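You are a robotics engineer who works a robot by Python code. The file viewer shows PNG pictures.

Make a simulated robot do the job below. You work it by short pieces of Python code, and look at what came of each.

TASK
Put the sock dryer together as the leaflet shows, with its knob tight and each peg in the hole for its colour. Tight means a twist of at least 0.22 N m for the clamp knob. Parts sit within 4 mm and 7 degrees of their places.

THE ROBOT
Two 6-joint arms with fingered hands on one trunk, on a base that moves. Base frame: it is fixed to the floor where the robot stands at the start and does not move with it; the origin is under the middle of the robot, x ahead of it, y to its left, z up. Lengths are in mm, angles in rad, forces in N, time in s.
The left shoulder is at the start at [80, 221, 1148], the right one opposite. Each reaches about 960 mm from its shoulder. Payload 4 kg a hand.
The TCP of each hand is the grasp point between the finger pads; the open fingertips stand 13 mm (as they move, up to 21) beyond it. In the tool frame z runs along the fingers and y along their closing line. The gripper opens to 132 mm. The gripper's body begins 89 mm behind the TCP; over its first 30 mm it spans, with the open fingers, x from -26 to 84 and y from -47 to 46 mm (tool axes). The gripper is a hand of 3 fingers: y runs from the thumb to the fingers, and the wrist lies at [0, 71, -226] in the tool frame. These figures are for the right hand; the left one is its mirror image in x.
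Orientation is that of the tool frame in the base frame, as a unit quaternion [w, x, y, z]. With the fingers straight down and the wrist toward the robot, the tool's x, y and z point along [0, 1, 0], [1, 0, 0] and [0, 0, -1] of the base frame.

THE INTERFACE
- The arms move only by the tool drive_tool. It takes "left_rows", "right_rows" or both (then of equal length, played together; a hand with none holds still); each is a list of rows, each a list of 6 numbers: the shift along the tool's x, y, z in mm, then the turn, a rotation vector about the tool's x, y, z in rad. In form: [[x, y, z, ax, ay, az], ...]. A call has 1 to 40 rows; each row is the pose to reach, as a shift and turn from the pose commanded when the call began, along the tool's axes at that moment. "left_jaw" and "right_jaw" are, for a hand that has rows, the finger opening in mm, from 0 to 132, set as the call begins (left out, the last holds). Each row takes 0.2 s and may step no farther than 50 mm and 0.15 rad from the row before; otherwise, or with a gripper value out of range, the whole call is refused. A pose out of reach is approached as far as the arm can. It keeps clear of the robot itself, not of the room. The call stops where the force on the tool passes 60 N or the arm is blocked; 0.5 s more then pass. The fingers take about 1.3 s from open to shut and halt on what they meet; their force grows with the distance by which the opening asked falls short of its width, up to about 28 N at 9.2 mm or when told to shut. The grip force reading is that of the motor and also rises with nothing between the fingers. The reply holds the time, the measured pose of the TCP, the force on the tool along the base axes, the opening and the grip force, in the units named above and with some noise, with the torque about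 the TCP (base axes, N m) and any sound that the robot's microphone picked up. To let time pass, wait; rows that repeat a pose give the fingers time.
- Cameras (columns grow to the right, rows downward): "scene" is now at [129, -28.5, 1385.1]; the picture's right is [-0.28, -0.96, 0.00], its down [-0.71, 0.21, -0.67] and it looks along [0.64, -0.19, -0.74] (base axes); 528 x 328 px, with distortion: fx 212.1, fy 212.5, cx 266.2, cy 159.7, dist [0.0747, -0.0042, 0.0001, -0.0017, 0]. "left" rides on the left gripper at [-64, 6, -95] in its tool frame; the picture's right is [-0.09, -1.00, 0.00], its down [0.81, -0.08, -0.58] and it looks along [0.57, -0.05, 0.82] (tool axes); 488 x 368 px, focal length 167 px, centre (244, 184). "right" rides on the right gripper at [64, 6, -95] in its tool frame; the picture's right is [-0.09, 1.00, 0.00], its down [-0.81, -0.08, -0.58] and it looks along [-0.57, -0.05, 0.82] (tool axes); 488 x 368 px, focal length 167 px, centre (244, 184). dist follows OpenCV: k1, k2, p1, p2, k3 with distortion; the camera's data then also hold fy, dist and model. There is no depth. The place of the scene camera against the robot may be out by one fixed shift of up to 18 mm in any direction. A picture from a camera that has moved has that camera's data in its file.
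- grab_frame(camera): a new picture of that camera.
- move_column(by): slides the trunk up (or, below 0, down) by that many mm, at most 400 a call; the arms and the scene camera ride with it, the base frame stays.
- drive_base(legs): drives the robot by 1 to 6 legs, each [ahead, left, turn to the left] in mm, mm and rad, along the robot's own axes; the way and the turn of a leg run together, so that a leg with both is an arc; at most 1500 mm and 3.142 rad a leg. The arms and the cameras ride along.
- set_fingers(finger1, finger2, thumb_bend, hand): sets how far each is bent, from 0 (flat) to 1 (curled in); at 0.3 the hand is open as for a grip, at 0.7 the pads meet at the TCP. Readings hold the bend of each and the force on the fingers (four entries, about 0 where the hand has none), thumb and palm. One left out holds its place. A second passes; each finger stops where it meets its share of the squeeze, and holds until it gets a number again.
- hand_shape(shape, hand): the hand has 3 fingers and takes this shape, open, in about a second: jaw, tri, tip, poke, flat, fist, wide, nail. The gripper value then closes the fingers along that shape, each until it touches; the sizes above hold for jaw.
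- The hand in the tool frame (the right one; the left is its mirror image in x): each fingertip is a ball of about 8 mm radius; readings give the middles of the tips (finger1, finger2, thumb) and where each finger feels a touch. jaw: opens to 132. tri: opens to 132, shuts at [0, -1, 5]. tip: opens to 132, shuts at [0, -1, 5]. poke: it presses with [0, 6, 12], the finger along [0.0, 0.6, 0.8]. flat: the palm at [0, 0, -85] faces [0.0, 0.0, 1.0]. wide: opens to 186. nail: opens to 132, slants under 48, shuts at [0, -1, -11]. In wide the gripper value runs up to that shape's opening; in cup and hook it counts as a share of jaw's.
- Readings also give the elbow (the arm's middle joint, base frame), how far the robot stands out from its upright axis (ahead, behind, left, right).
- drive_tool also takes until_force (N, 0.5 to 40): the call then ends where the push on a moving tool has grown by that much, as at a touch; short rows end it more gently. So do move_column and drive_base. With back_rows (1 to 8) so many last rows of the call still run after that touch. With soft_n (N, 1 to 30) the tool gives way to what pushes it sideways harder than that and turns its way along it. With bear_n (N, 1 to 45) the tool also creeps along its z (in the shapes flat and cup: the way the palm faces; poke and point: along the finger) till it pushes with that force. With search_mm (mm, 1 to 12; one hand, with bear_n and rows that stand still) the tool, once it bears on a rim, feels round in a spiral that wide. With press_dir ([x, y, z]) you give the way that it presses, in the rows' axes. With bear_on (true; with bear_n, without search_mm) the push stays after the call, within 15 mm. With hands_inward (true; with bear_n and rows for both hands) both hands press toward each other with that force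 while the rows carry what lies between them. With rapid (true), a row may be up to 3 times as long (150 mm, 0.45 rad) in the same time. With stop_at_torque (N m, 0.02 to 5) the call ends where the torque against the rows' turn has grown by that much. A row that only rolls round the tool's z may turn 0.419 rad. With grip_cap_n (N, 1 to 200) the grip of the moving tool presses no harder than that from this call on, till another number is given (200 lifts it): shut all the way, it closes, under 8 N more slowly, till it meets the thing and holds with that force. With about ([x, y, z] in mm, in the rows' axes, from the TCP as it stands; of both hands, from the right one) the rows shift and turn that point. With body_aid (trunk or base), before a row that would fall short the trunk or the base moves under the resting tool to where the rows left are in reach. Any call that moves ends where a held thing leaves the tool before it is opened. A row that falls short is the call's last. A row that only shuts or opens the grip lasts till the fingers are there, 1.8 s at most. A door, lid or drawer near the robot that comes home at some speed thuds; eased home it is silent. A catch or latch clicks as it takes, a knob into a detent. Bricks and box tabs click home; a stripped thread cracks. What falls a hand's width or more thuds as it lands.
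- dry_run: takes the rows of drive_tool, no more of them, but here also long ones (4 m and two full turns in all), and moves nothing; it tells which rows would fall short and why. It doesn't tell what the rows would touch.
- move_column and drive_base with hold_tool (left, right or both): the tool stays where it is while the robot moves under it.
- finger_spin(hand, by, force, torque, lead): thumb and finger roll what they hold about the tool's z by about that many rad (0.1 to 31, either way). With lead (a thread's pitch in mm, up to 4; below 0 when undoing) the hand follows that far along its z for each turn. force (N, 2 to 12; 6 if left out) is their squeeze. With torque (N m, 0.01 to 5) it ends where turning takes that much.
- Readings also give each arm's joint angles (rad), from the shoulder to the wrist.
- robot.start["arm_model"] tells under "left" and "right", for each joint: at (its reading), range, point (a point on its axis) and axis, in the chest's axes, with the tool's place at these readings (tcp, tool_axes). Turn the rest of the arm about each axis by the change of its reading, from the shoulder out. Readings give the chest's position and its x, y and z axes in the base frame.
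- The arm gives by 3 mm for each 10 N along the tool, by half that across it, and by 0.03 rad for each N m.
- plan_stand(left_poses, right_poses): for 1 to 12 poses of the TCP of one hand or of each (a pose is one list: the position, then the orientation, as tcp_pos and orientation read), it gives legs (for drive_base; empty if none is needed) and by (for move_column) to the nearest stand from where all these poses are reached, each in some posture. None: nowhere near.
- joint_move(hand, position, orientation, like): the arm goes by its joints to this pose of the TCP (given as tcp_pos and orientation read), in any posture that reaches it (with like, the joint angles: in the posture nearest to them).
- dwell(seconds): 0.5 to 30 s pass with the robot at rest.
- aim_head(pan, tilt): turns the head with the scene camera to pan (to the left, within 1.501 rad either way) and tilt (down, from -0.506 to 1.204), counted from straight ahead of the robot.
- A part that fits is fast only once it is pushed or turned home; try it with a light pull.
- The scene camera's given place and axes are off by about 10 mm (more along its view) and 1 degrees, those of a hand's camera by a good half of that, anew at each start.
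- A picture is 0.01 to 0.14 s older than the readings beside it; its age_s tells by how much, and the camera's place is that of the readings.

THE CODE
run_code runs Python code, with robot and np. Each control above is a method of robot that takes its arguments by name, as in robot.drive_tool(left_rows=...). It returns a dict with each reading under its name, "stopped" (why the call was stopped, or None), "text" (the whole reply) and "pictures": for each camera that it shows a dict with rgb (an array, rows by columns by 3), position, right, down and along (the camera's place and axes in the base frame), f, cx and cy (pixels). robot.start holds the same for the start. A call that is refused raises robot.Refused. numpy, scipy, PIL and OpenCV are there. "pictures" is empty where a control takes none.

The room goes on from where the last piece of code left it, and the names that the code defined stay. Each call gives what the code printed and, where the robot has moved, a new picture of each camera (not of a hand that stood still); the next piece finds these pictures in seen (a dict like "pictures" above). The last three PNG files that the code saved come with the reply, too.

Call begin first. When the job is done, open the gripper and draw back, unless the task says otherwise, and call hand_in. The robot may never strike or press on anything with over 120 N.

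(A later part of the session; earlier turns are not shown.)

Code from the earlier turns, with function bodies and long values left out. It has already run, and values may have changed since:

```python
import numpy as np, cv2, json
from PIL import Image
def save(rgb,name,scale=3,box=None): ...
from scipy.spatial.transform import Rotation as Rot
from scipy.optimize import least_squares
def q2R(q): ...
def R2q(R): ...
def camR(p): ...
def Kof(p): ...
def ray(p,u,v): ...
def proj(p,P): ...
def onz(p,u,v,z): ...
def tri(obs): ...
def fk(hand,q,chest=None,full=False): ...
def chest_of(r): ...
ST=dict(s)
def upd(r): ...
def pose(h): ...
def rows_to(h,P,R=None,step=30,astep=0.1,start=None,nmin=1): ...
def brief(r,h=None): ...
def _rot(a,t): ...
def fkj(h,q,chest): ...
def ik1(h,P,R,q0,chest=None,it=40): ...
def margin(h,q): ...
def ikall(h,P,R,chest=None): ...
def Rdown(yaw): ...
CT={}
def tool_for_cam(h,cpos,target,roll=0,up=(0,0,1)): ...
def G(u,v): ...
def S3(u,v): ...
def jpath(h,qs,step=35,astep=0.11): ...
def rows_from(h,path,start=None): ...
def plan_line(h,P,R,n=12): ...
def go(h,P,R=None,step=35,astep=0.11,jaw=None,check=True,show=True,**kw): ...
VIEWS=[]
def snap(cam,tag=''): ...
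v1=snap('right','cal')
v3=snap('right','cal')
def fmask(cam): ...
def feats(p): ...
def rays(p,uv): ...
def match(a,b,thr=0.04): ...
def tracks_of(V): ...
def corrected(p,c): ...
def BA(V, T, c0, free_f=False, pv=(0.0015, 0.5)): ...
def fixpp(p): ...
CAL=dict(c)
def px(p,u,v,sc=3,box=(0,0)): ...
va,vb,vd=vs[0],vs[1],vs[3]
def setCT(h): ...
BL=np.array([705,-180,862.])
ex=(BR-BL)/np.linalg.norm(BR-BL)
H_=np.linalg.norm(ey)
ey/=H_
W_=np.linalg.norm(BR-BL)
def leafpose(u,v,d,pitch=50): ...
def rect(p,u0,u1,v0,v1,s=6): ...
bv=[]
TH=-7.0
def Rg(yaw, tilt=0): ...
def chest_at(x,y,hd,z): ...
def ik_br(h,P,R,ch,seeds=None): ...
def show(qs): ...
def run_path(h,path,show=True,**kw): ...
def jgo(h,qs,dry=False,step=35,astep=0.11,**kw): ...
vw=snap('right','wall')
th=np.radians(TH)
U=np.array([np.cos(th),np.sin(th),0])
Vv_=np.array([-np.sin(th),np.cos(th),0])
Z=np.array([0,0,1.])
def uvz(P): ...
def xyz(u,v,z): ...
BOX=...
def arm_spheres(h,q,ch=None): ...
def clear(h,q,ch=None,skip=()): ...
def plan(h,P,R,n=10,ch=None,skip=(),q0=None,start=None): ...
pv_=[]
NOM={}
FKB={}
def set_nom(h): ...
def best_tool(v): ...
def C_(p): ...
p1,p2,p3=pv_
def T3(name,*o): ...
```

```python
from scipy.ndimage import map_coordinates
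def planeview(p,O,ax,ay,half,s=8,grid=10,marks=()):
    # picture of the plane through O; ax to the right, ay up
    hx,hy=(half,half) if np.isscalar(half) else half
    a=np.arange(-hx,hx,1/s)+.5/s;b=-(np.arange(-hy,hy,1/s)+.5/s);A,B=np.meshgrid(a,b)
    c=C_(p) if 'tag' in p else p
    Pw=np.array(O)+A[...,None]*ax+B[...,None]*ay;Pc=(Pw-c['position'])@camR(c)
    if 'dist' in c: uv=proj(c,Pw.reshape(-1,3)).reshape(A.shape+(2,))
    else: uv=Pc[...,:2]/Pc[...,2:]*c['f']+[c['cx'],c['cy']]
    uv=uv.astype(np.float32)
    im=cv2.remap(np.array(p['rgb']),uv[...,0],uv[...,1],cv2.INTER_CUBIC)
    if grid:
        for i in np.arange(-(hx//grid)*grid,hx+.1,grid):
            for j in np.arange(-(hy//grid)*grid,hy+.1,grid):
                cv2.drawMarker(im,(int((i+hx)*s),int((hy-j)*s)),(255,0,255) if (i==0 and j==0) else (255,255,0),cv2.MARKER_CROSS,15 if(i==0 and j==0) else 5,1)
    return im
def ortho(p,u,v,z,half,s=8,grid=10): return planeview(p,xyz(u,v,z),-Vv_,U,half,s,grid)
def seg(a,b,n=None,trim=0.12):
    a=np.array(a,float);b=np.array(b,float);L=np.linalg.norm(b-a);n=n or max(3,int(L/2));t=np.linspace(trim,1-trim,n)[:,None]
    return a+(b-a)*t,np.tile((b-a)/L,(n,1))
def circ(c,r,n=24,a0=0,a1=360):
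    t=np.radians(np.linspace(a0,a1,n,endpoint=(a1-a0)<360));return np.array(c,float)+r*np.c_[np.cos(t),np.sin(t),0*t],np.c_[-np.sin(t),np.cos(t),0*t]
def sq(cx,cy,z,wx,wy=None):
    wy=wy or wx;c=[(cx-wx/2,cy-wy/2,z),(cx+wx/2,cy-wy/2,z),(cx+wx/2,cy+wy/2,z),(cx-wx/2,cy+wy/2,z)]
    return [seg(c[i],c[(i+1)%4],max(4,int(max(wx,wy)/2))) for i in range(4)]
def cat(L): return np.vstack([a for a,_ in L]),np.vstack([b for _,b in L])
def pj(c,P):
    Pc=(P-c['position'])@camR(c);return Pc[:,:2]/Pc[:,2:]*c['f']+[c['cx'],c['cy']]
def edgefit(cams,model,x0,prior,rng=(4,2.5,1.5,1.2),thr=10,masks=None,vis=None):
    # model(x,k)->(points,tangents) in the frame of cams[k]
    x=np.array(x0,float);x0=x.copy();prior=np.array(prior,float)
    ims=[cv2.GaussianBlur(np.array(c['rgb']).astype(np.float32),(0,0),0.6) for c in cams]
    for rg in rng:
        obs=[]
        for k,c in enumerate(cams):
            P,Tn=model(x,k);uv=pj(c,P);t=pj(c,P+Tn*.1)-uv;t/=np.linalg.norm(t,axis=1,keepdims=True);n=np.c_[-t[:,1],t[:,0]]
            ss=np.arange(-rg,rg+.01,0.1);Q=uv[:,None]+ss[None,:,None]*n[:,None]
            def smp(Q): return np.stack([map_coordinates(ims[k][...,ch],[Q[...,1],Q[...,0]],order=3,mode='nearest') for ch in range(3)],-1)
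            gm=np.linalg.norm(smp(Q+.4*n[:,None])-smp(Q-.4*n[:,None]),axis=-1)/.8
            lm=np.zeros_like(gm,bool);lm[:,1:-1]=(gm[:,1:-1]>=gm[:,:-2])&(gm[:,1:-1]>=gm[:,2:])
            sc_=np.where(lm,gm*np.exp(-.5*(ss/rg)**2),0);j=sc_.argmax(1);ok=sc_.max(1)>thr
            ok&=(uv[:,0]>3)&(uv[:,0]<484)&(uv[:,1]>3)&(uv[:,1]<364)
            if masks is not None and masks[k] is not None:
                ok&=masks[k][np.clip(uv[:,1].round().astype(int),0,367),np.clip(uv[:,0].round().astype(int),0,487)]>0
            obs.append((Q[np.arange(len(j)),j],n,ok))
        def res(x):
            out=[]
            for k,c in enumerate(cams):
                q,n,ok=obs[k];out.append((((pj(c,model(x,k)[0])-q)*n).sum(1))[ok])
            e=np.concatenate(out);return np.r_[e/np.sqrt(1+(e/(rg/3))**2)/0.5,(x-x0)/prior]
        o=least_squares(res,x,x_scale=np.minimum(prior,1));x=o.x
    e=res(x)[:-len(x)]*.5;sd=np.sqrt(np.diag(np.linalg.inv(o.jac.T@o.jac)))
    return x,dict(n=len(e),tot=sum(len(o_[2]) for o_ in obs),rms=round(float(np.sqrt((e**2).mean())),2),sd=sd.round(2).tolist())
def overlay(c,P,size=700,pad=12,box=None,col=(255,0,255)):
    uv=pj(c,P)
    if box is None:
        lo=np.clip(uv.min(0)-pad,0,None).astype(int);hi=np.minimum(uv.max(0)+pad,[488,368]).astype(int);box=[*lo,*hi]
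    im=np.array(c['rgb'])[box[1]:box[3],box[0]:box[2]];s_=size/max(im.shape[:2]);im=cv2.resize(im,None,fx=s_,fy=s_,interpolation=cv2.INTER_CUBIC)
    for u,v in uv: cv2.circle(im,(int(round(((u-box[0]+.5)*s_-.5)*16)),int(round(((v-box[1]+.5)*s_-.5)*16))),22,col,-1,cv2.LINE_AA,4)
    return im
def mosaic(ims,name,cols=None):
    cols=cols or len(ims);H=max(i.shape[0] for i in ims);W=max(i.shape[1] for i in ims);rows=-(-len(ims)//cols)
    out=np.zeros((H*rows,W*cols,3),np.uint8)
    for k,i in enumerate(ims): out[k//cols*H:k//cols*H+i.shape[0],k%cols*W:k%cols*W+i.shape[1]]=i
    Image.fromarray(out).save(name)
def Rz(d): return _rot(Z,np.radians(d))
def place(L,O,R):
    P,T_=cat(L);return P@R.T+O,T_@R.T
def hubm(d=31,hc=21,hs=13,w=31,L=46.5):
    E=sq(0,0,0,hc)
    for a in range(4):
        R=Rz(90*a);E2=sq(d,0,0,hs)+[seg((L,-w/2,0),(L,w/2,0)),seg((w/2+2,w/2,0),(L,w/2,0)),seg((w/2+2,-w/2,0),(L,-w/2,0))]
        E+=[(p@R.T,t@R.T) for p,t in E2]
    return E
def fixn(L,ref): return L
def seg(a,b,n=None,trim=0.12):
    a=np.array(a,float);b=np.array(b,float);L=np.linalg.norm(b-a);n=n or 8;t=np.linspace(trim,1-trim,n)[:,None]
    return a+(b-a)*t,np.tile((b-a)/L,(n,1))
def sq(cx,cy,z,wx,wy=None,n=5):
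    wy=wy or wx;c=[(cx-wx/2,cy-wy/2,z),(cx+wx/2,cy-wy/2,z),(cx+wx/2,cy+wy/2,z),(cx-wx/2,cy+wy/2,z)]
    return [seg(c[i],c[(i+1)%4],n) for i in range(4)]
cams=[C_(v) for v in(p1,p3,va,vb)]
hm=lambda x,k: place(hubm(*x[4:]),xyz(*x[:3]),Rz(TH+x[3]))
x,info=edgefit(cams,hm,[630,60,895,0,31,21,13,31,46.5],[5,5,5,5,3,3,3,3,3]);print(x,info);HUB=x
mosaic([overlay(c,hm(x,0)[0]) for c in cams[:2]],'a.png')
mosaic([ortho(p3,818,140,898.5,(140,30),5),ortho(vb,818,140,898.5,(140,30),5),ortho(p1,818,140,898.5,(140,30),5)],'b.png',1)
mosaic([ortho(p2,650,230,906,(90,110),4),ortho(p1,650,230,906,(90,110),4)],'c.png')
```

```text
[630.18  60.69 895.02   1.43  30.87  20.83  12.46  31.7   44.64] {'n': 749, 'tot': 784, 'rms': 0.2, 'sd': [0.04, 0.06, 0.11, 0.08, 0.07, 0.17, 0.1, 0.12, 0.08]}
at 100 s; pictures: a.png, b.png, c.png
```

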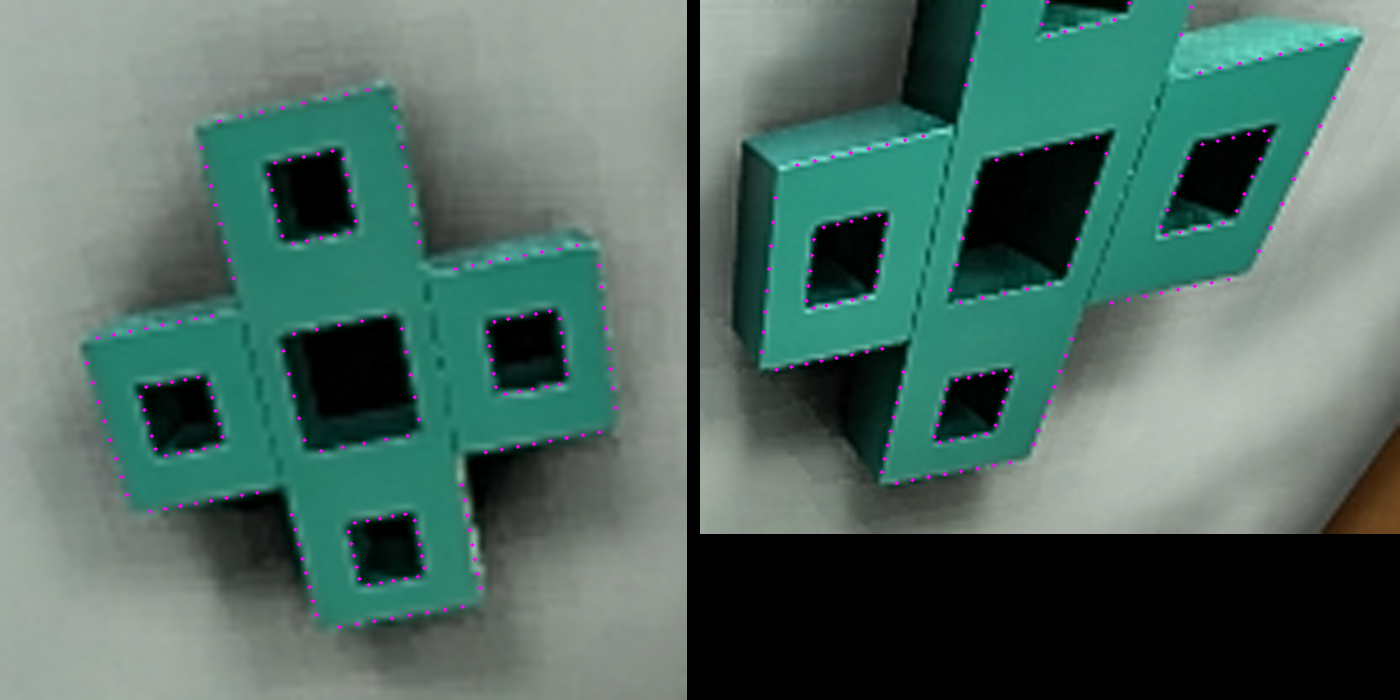

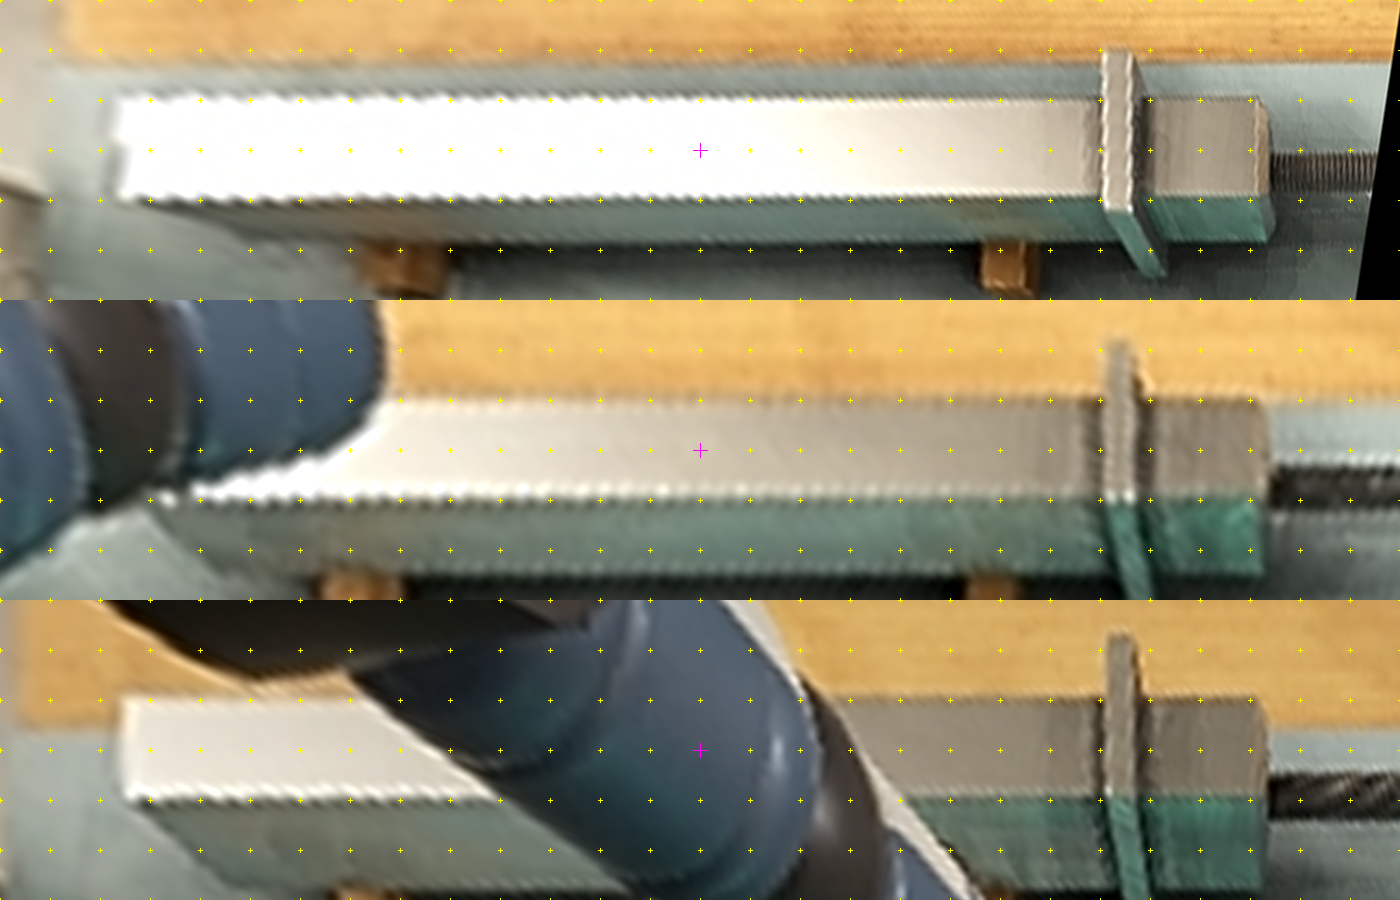

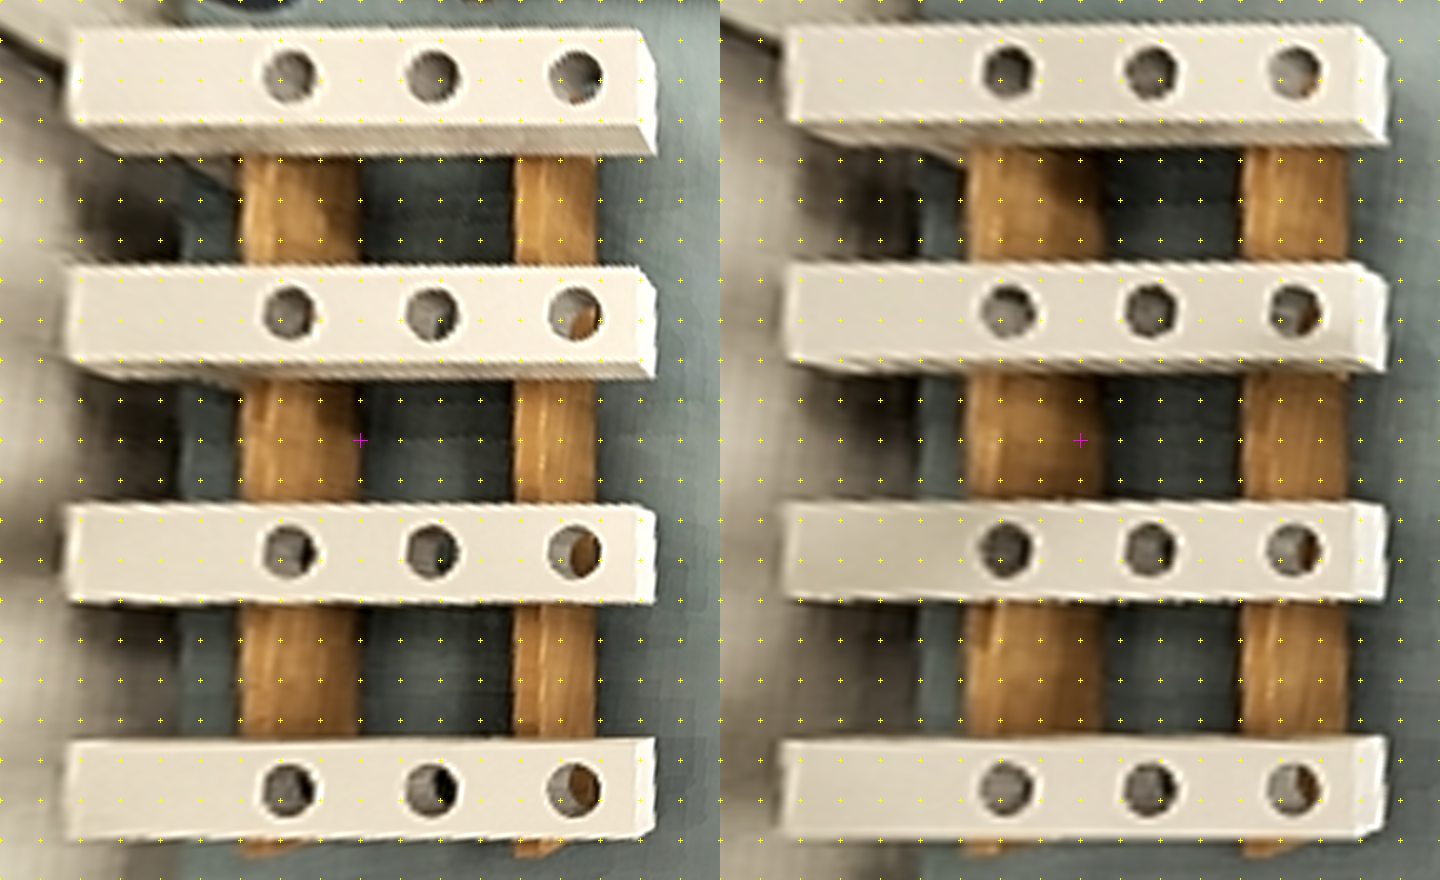

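```python
Z6=[0,0,0,0,0,0]
def jaw(h,w,n=1,**kw):
    r=upd(robot.drive_tool(**{h+'_rows':[Z6]*n,h+'_jaw':w},**kw));return r
TIP={}
ims=[]
for shp in('jaw','tri','tip','nail'):
    r=upd(robot.hand_shape(shape=shp,hand='right'))
    for w in(100,60,45,33,20,0):
        r=jaw('right',w,2);TIP[shp,w]=r['right_fingertips'];print(shp,w,r['right_opening'],r['right_fingertips'],r['right_bend'],r['right_gripper_force'])
        if w==20: ims.append(r['pictures']['right']['rgb'])
r=upd(robot.hand_shape(shape='jaw',hand='right'))
mosaic([cv2.resize(np.array(i),None,fx=1.5,fy=1.5) for i in ims],'a.png',2)
```

```text
jaw 100 98.8 [[12.0, 57.2, 5.4], [-12.3, 57.2, 4.5], [-0.5, -59.0, 4.5]] [0.4, 0.4, 0.4] 0.1
jaw 60 59.7 [[11.7, 38.4, 4.9], [-11.9, 39.0, 4.8], [0.0, -39.0, 3.1]] [0.52, 0.52, 0.52] 0.0
jaw 45 43.3 [[11.8, 29.5, 5.6], [-11.4, 30.6, 6.3], [0.5, -31.1, 4.1]] [0.56, 0.56, 0.57] 0.0
jaw 33 31.7 [[12.0, 24.2, 5.6], [-11.6, 24.0, 6.0], [0.5, -25.5, 3.8]] [0.6, 0.6, 0.6] 0.0
jaw 20 19.6 [[12.0, 16.3, 4.3], [-12.1, 16.3, 4.9], [-0.8, -16.8, 3.5]] [0.65, 0.65, 0.64] 0.0
Traceback (most recent call last):
  File "code41", line 11, in <module>
    if w==20: ims.append(r['pictures']['right']['rgb'])
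                         ~~~~~~~~~~~~~^^^^^^^^^
KeyError: 'right'
at 107 s; pictures: scene, right
```

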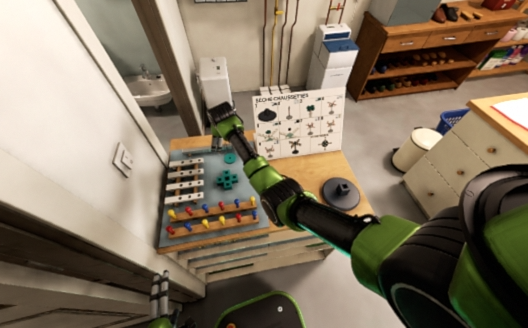

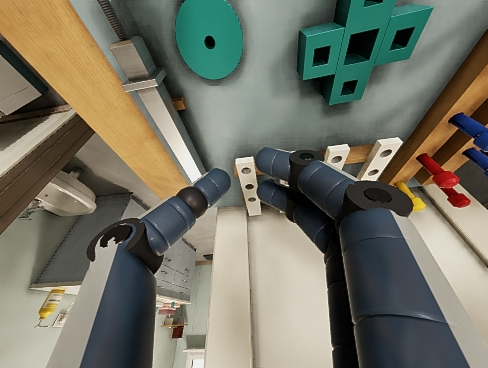

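```python
ims=[robot.grab_frame(camera='right')['pictures']['right']['rgb']]
for shp in('tri','tip','nail'):
    r=upd(robot.hand_shape(shape=shp,hand='right'))
    for w in(60,33,20):
        r=jaw('right',w,2);TIP[shp,w]=r['right_fingertips'];print(shp,w,r['right_opening'],r['right_fingertips'],r['right_bend'],r['right_gripper_force'])
        if w==20: ims.append(robot.grab_frame(camera='right')['pictures']['right']['rgb'])
r=upd(robot.hand_shape(shape='jaw',hand='right'))
mosaic([cv2.resize(np.array(i),None,fx=1.5,fy=1.5) for i in ims],'a.png',2)
```

```text
tri 60 59.5 [[11.6, 37.9, 5.1], [-11.4, 38.8, 5.6], [0.0, -39.2, 4.1]] [0.52, 0.52, 0.52] 0.1
tri 33 32.6 [[12.1, 24.4, 4.5], [-12.1, 24.1, 4.5], [0.3, -25.3, 3.5]] [0.6, 0.6, 0.6] 0.0
tri 20 19.5 [[12.0, 16.1, 4.4], [-11.8, 15.7, 5.6], [0.1, -17.3, 2.9]] [0.65, 0.65, 0.64] 0.1
tip 60 59.5 [[11.5, 38.1, 5.0], [-12.3, 38.1, 5.1], [0.1, -39.4, 4.3]] [0.52, 0.52, 0.52] 0.0
tip 33 32.4 [[11.9, 24.6, 5.2], [-12.4, 24.0, 5.1], [-0.3, -24.4, 3.3]] [0.61, 0.6, 0.6] 0.1
tip 20 19.3 [[12.3, 16.6, 4.7], [-12.3, 17.3, 5.0], [0.4, -17.9, 3.6]] [0.65, 0.65, 0.64] 0.1
nail 60 60.6 [[11.6, 36.0, -1.7], [-11.6, 35.9, -1.9], [0.2, -36.1, -3.7]] [0.54, 0.55, 0.48] 0.0
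nail 33 32.6 [[12.6, 24.1, -11.0], [-11.7, 24.5, -10.1], [-0.4, -24.3, -12.3]] [0.65, 0.65, 0.48] 0.2
nail 20 19.7 [[12.2, 16.8, -10.9], [-12.4, 18.1, -10.6], [-0.6, -18.4, -11.6]] [0.7, 0.7, 0.49] 0.0
at 125 s; pictures: scene, right, a.png
```

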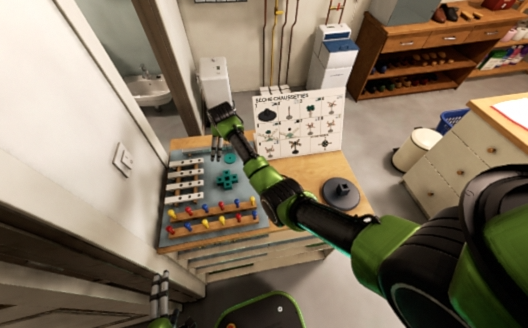

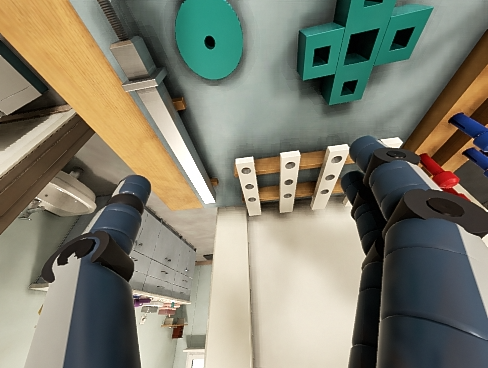

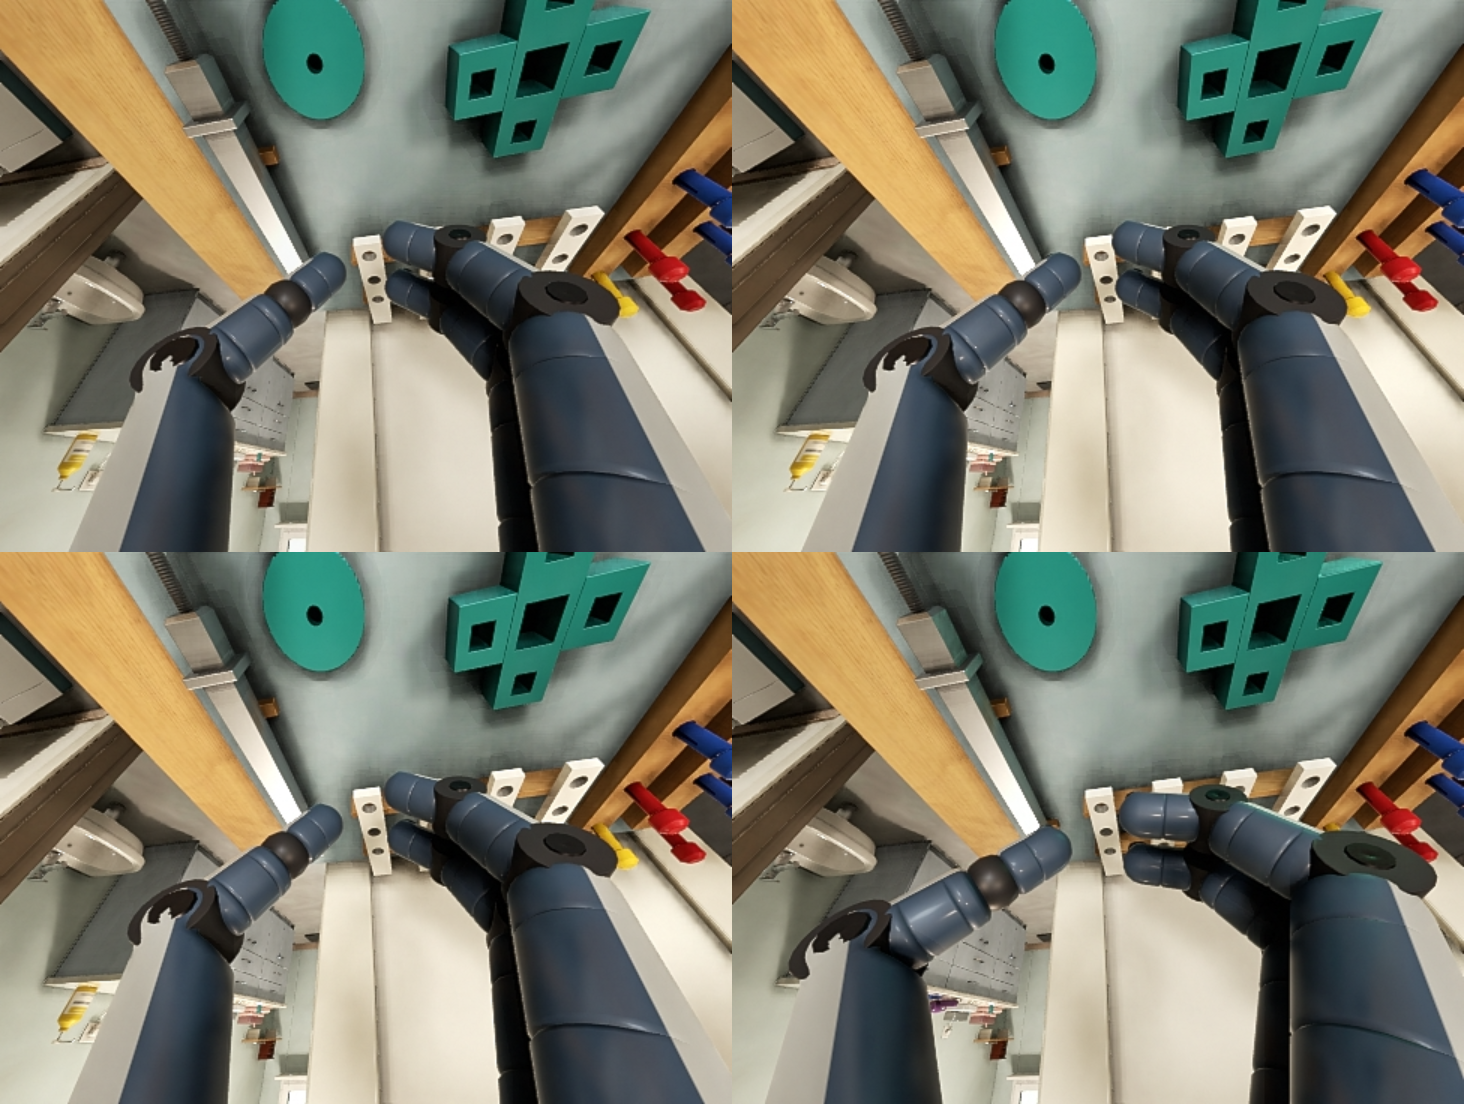

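```python
Rpick=Rg(173,20);Ppick=xyz(818.4,133,892.7)
for z in(1250,1290,1320):
    ch=chest_at(0,0,0,z)
    for dz in(0,60,120):
        qs=ik_br('right',Ppick+[0,0,dz],Rpick,ch);print(z,dz,show(qs),[{k:v for k,v in clear('right',q,ch).items() if v[0]<100} for q in qs])
def Rup(head,tilt=20):  # tool z heading, pitched down; x up
    a=np.radians(head);f=np.array([np.cos(a),np.sin(a),0]);y=np.cross(f,Z);z=f*np.cos(np.radians(tilt))-Z*np.sin(np.radians(tilt));return np.column_stack([np.cross(y,z),y,z])
SOCK=np.array([433.5,-471.4,932])
for z in(1448,):
  ch=chest_at(0,0,0,z)
  for hd in(-7,-97):
    for zz in(1080,1000):
        qs=ikall('right',np.array([433,-471,zz]),Rup(hd),ch);print(z,hd,zz,show(qs),[{k:v for k,v in clear('right',q,ch).items() if v[0]<100} for q in qs[:1]])
cams=[C_(v) for v in bv]
sm=lambda x,k: place(sq(0,0,0,x[4],n=8),xyz(*x[:3]),Rz(TH+x[3]))
x,info=edgefit(cams,sm,[487.7,-415,932,0,21],[5,5,5,5,3]);print(x,info);SK=x
mosaic([overlay(c,sm(x,0)[0],450) for c in cams],'a.png')
```

```text
1250 0 [[-0.27, 1.1, 0.55, -0.0, -0.88, -2.62]] [{'table': (78, 'cam'), 'pegs': (68, 'fore')}]
1250 60 [[-0.27, 1.12, 0.68, -0.0, -1.04, -2.62]] [{'pegs': (91, 'elbow')}]
1250 120 [[-0.27, 1.18, 0.74, -0.0, -1.15, -2.62]] [{}]
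1290 0 [[-0.27, 1.16, 0.31, -0.0, -0.71, -2.62]] [{'table': (78, 'cam')}]
1290 60 [[-0.27, 1.1, 0.61, -0.0, -0.94, -2.62]] [{}]
1290 120 [[-0.27, 1.14, 0.71, -0.0, -1.08, -2.62]] [{}]
1320 0 [] []
1320 60 [[-0.27, 1.11, 0.51, -0.0, -0.85, -2.62]] [{}]
1320 120 [[-0.27, 1.11, 0.67, -0.0, -1.02, -2.62]] [{}]
1448 -7 1080 [[1.14, -0.13, 2.06, -1.76, 1.82, -2.6], [1.14, -0.13, 2.06, 1.38, -1.82, 0.54]] [{}]
1448 -7 1000 [[1.14, -0.15, 1.85, 1.32, -1.77, 0.31], [1.14, -0.15, 1.85, -1.82, 1.77, -2.83]] [{'base': (68, 'palm')}]
1448 -97 1080 [[0.1, -0.16, 2.09, -1.0, -1.05, 2.76], [0.1, -0.16, 2.09, 2.14, 1.05, -0.38]] [{}]
1448 -97 1000 [[0.1, -0.19, 1.88, 2.0, 0.94, -0.13]] [{'base': (68, 'palm')}]
[ 487.27 -413.46  931.9    -0.3    20.69] {'n': 96, 'tot': 96, 'rms': 0.19, 'sd': [0.12, 0.22, 0.54, 1.0, 0.19]}
at 125 s; pictures: a.png
```

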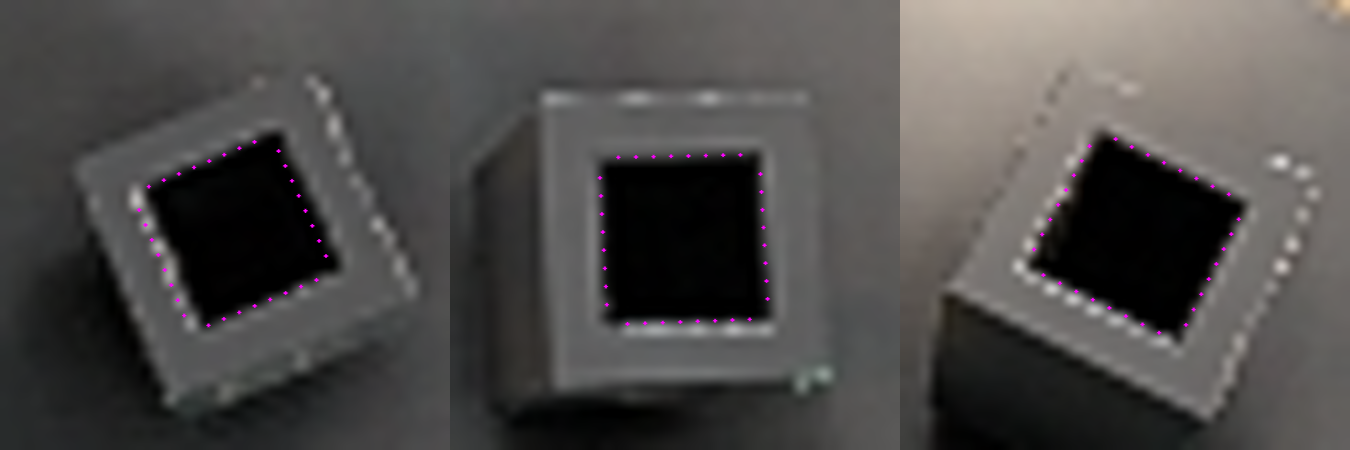

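```python
print(plan('right',[760,20,1030],Rpick))
go('right',np.array([760,20,1030.]),Rpick,jaw=55)
r=upd(robot.move_column(by=-185,hold_tool='right'));brief(r);print(r['chest position'])
print(plan('right',Ppick+[0,0,55],Rpick))
go('right',Ppick+[0,0,55],Rpick);v=snap('right','pole')
save(v['rgb'],'a.png',3)
```

```text
(True, 0.39, [-0.28, 0.75, 0.0, 1.06, -0.01, -1.04, -2.61], {})
right t 125.7 pos [760.7, 21.3, 1031.5] q [0.128, -0.652, 0.738, 0.113] F [0.5, 0.6, 0.5] T [-0.02, 0.0, 0.05] open 83.2 gf 0.1 J [-0.284, 0.75, 0.0, 1.068, -0.023, -1.051, -2.602]
left t 129.3 pos [264.7, 222.6, 737.4] q [0.339, 0.621, 0.621, 0.338] F [-0.2, -0.5, 1.4] T [-0.03, 0.02, 0.01] open 131.8 gf 0.0 J [0.012, -0.997, 0.0, 2.358, 0.005, -1.058, -0.014]
right t 129.3 pos [760.8, 21.0, 1031.0] q [0.13, -0.651, 0.739, 0.113] F [-0.2, 0.1, -0.1] T [0.01, -0.01, 0.0] open 54.1 gf 0.1 J [-0.284, 0.941, 0.0, 1.264, -0.019, -1.435, -2.611]
[2.0, 0.4, 1264.0]
(True, 0.38, [-0.27, 1.1, 0.0, 0.68, -0.0, -1.01, -2.62], {'pegs': (48, 'elbow')})
right t 130.7 pos [827.7, 32.6, 948.5] q [0.128, -0.652, 0.738, 0.118] F [0.4, -0.6, 0.6] T [0.0, 0.0, 0.02] open 54.1 gf 0.0 J [-0.269, 1.094, 0.0, 0.693, -0.002, -1.023, -2.62]
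at 131 s; pictures: scene, right, left, a.png
```

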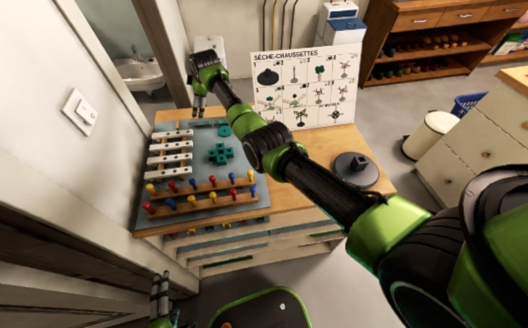

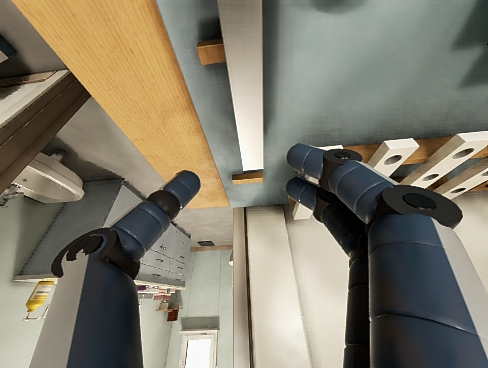

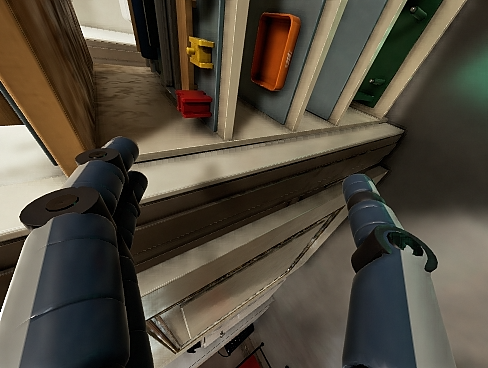

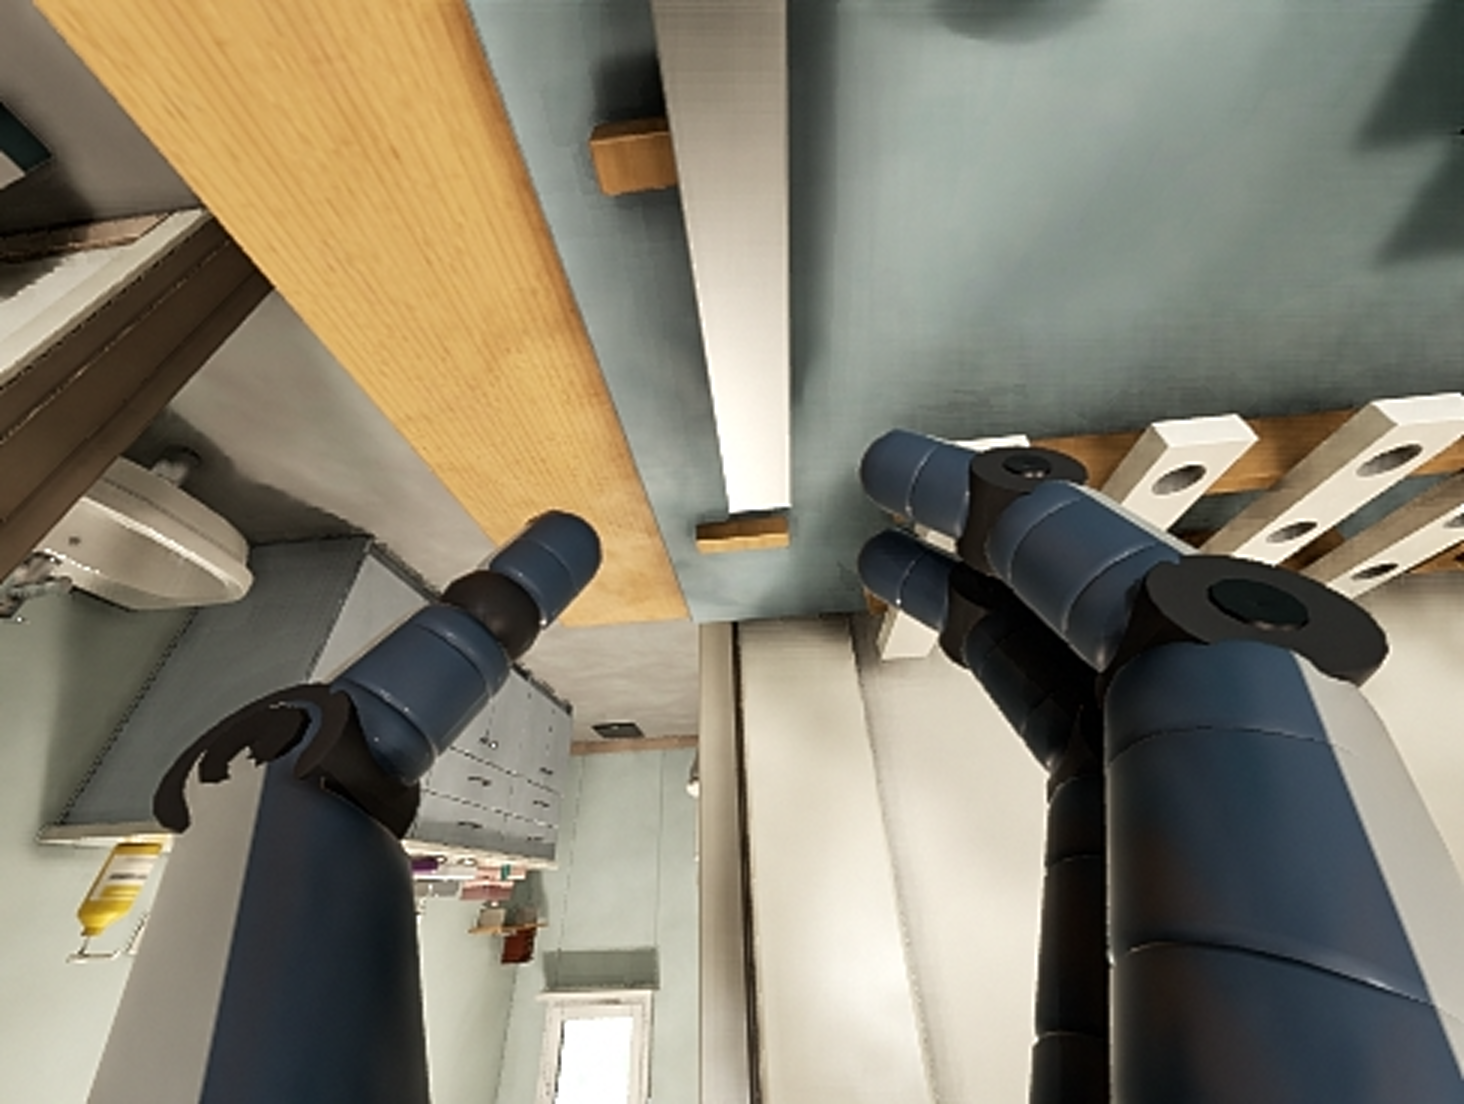

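```python
c=C_(v)
pm=lambda x,k: place([seg((-x[3]/2,-75,0),(-x[3]/2,125,0),40,.02),seg((x[3]/2,-75,0),(x[3]/2,125,0),40,.02)],xyz(x[0],131,x[1]),Rz(TH+x[2]))
x,info=edgefit([c],pm,[818.4,898.5,0,20],[5,5,3,.05]);print(x,info)
Pm,Rm=best_tool(v);print(uvz(Pm),uvz(Rm.T).round(3).tolist())
def rel(h,d,w=(0,0,0),step=20,astep=0.1,Rm=None,hold=0,jaw=None,show=True,**kw):
    # shift d and turn w given in base axes
    R=pose(h)[1] if Rm is None else Rm
    d=R.T@np.array(d,float);w=R.T@np.array(w,float);n=int(max(1,np.ceil(np.linalg.norm(d)/step),np.ceil(np.linalg.norm(w)/astep)))
    rows=[[float(x) for x in np.r_[d,w]*(i+1)/n] for i in range(n)];rows+=[rows[-1]]*hold
    a={h+'_rows':rows}
    if jaw is not None:a[h+'_jaw']=jaw
    r=upd(robot.drive_tool(**a,**kw))
    if show or r['stopped']:brief(r,h)
    return r
tgt=xyz(x[0],133,x[1]-10+4.2)
w=Rot.from_matrix(Rz(x[2])@Rpick@Rm.T).as_rotvec();print(tgt-Pm,w)
r=rel('right',(tgt-Pm)*[1,1,0]+[0,0,-25],w,Rm=Rm)
r=rel('right',[0,0,(tgt-Pm)[2]+25],step=8,until_force=6)
v=snap('right','pole');save(v['rgb'],'a.png',3);print(uvz(best_tool(v)[0]))
```

```text
[817.83 898.42   0.07  20.  ] {'n': 2, 'tot': 80, 'rms': 0.04, 'sd': [1.78, 4.95, 2.42, 0.05]}
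[817.8  133.09 948.03] [[-0.001, -0.941, -0.339], [-1.0, 0.0, 0.002], [-0.002, 0.339, -0.941]]
[  0.02  -0.1  -55.42] [ 0. -0.  0.]
right t 132.2 pos [827.9, 33.1, 923.5] q [0.128, -0.653, 0.738, 0.115] F [-0.5, 0.0, -0.1] T [0.03, -0.01, 0.02] open 54.1 gf 0.0 J [-0.272, 1.084, 0.0, 0.642, -0.005, -0.96, -2.62]
right t 134.0 pos [827.6, 32.6, 892.8] q [0.128, -0.653, 0.738, 0.115] F [0.0, -0.7, -1.2] T [0.0, 0.0, 0.03] open 54.1 gf 0.1 J [-0.271, 1.084, 0.0, 0.552, -0.005, -0.869, -2.62]
[817.85 133.56 893.58]
at 134 s; pictures: scene, right, a.png
```

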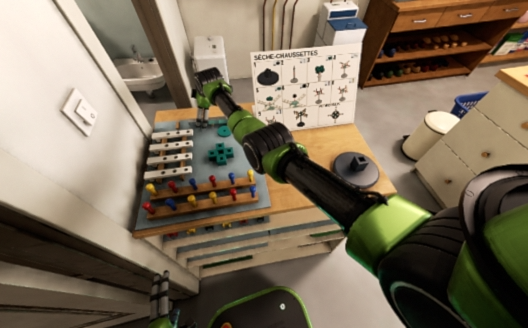

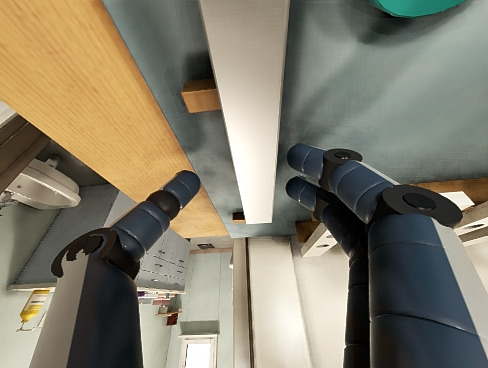

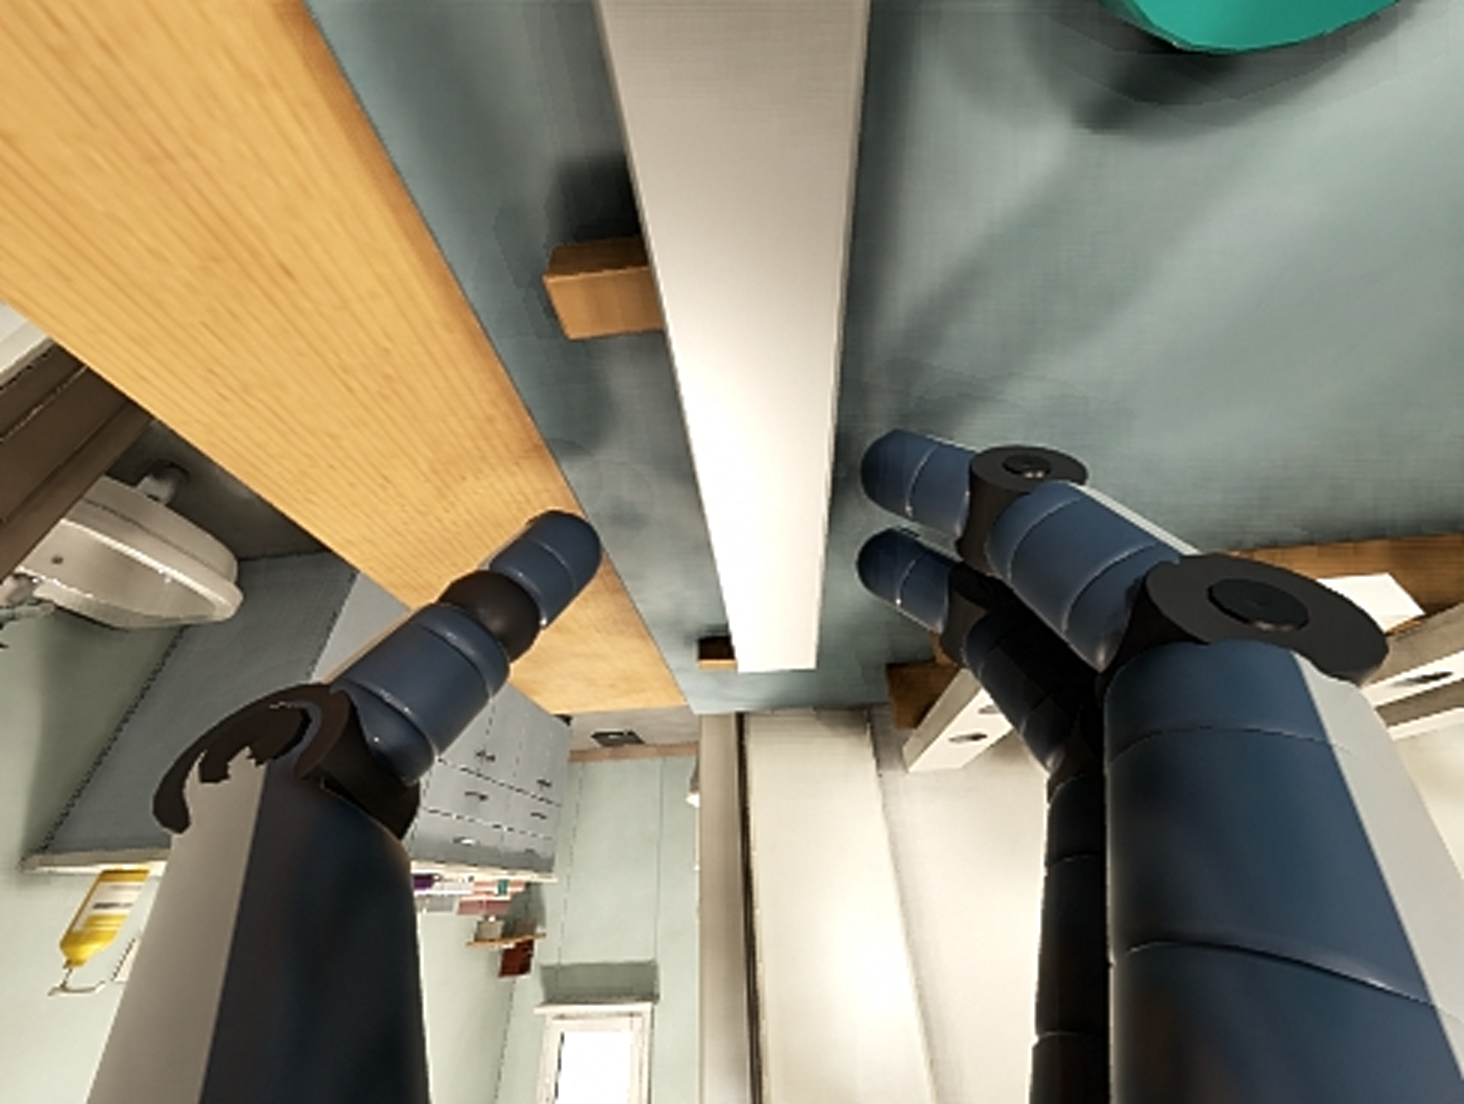

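```python
vA,vB=VIEWS[-2],VIEWS[-1]
Pmap=[pm([818.4,898.5,0,20],0)[0]]+[circ(xyz(u,vv,906),6.5)[0] for u in(562.6,622.3,682,741.8) for vv in(176,212,247.8)]+[circ(xyz(753.4,40.4,878.8),30)[0]]
Pmap=np.vstack(Pmap)
mosaic([overlay(C_(x),Pmap,1000,box=[0,0,488,368]) for x in(vA,vB)],'a.png',1)
for x in(p3,vA,vB): print(x['position'],C_(x)['position'],x['tP'],x['chest'][0],x['tR'].T@(x['position']-x['tP']))
print(ST['robot x, y, heading'])
```

```text
[ 720.7  -85.3 1077.1] [ 720.42  -78.27 1065.65] [740.1  -3.  999.4] [   2.6    0.5 1447. ] [ 61.12   5.18 -97.08]
[ 811.4  -58.5 1015.1] [ 810.94  -49.75 1005.99] [827.6  32.4 948.2] [   2.3    0.7 1264. ] [ 64.07   5.22 -94.17]
[810.9 -58.  961.2] [811.19 -49.36 951.48] [827.8  32.7 892.9] [   2.3    0.7 1264. ] [ 63.49   5.95 -95.45]
[-0.8, -0.4, -0.001]
at 134 s; pictures: a.png
```

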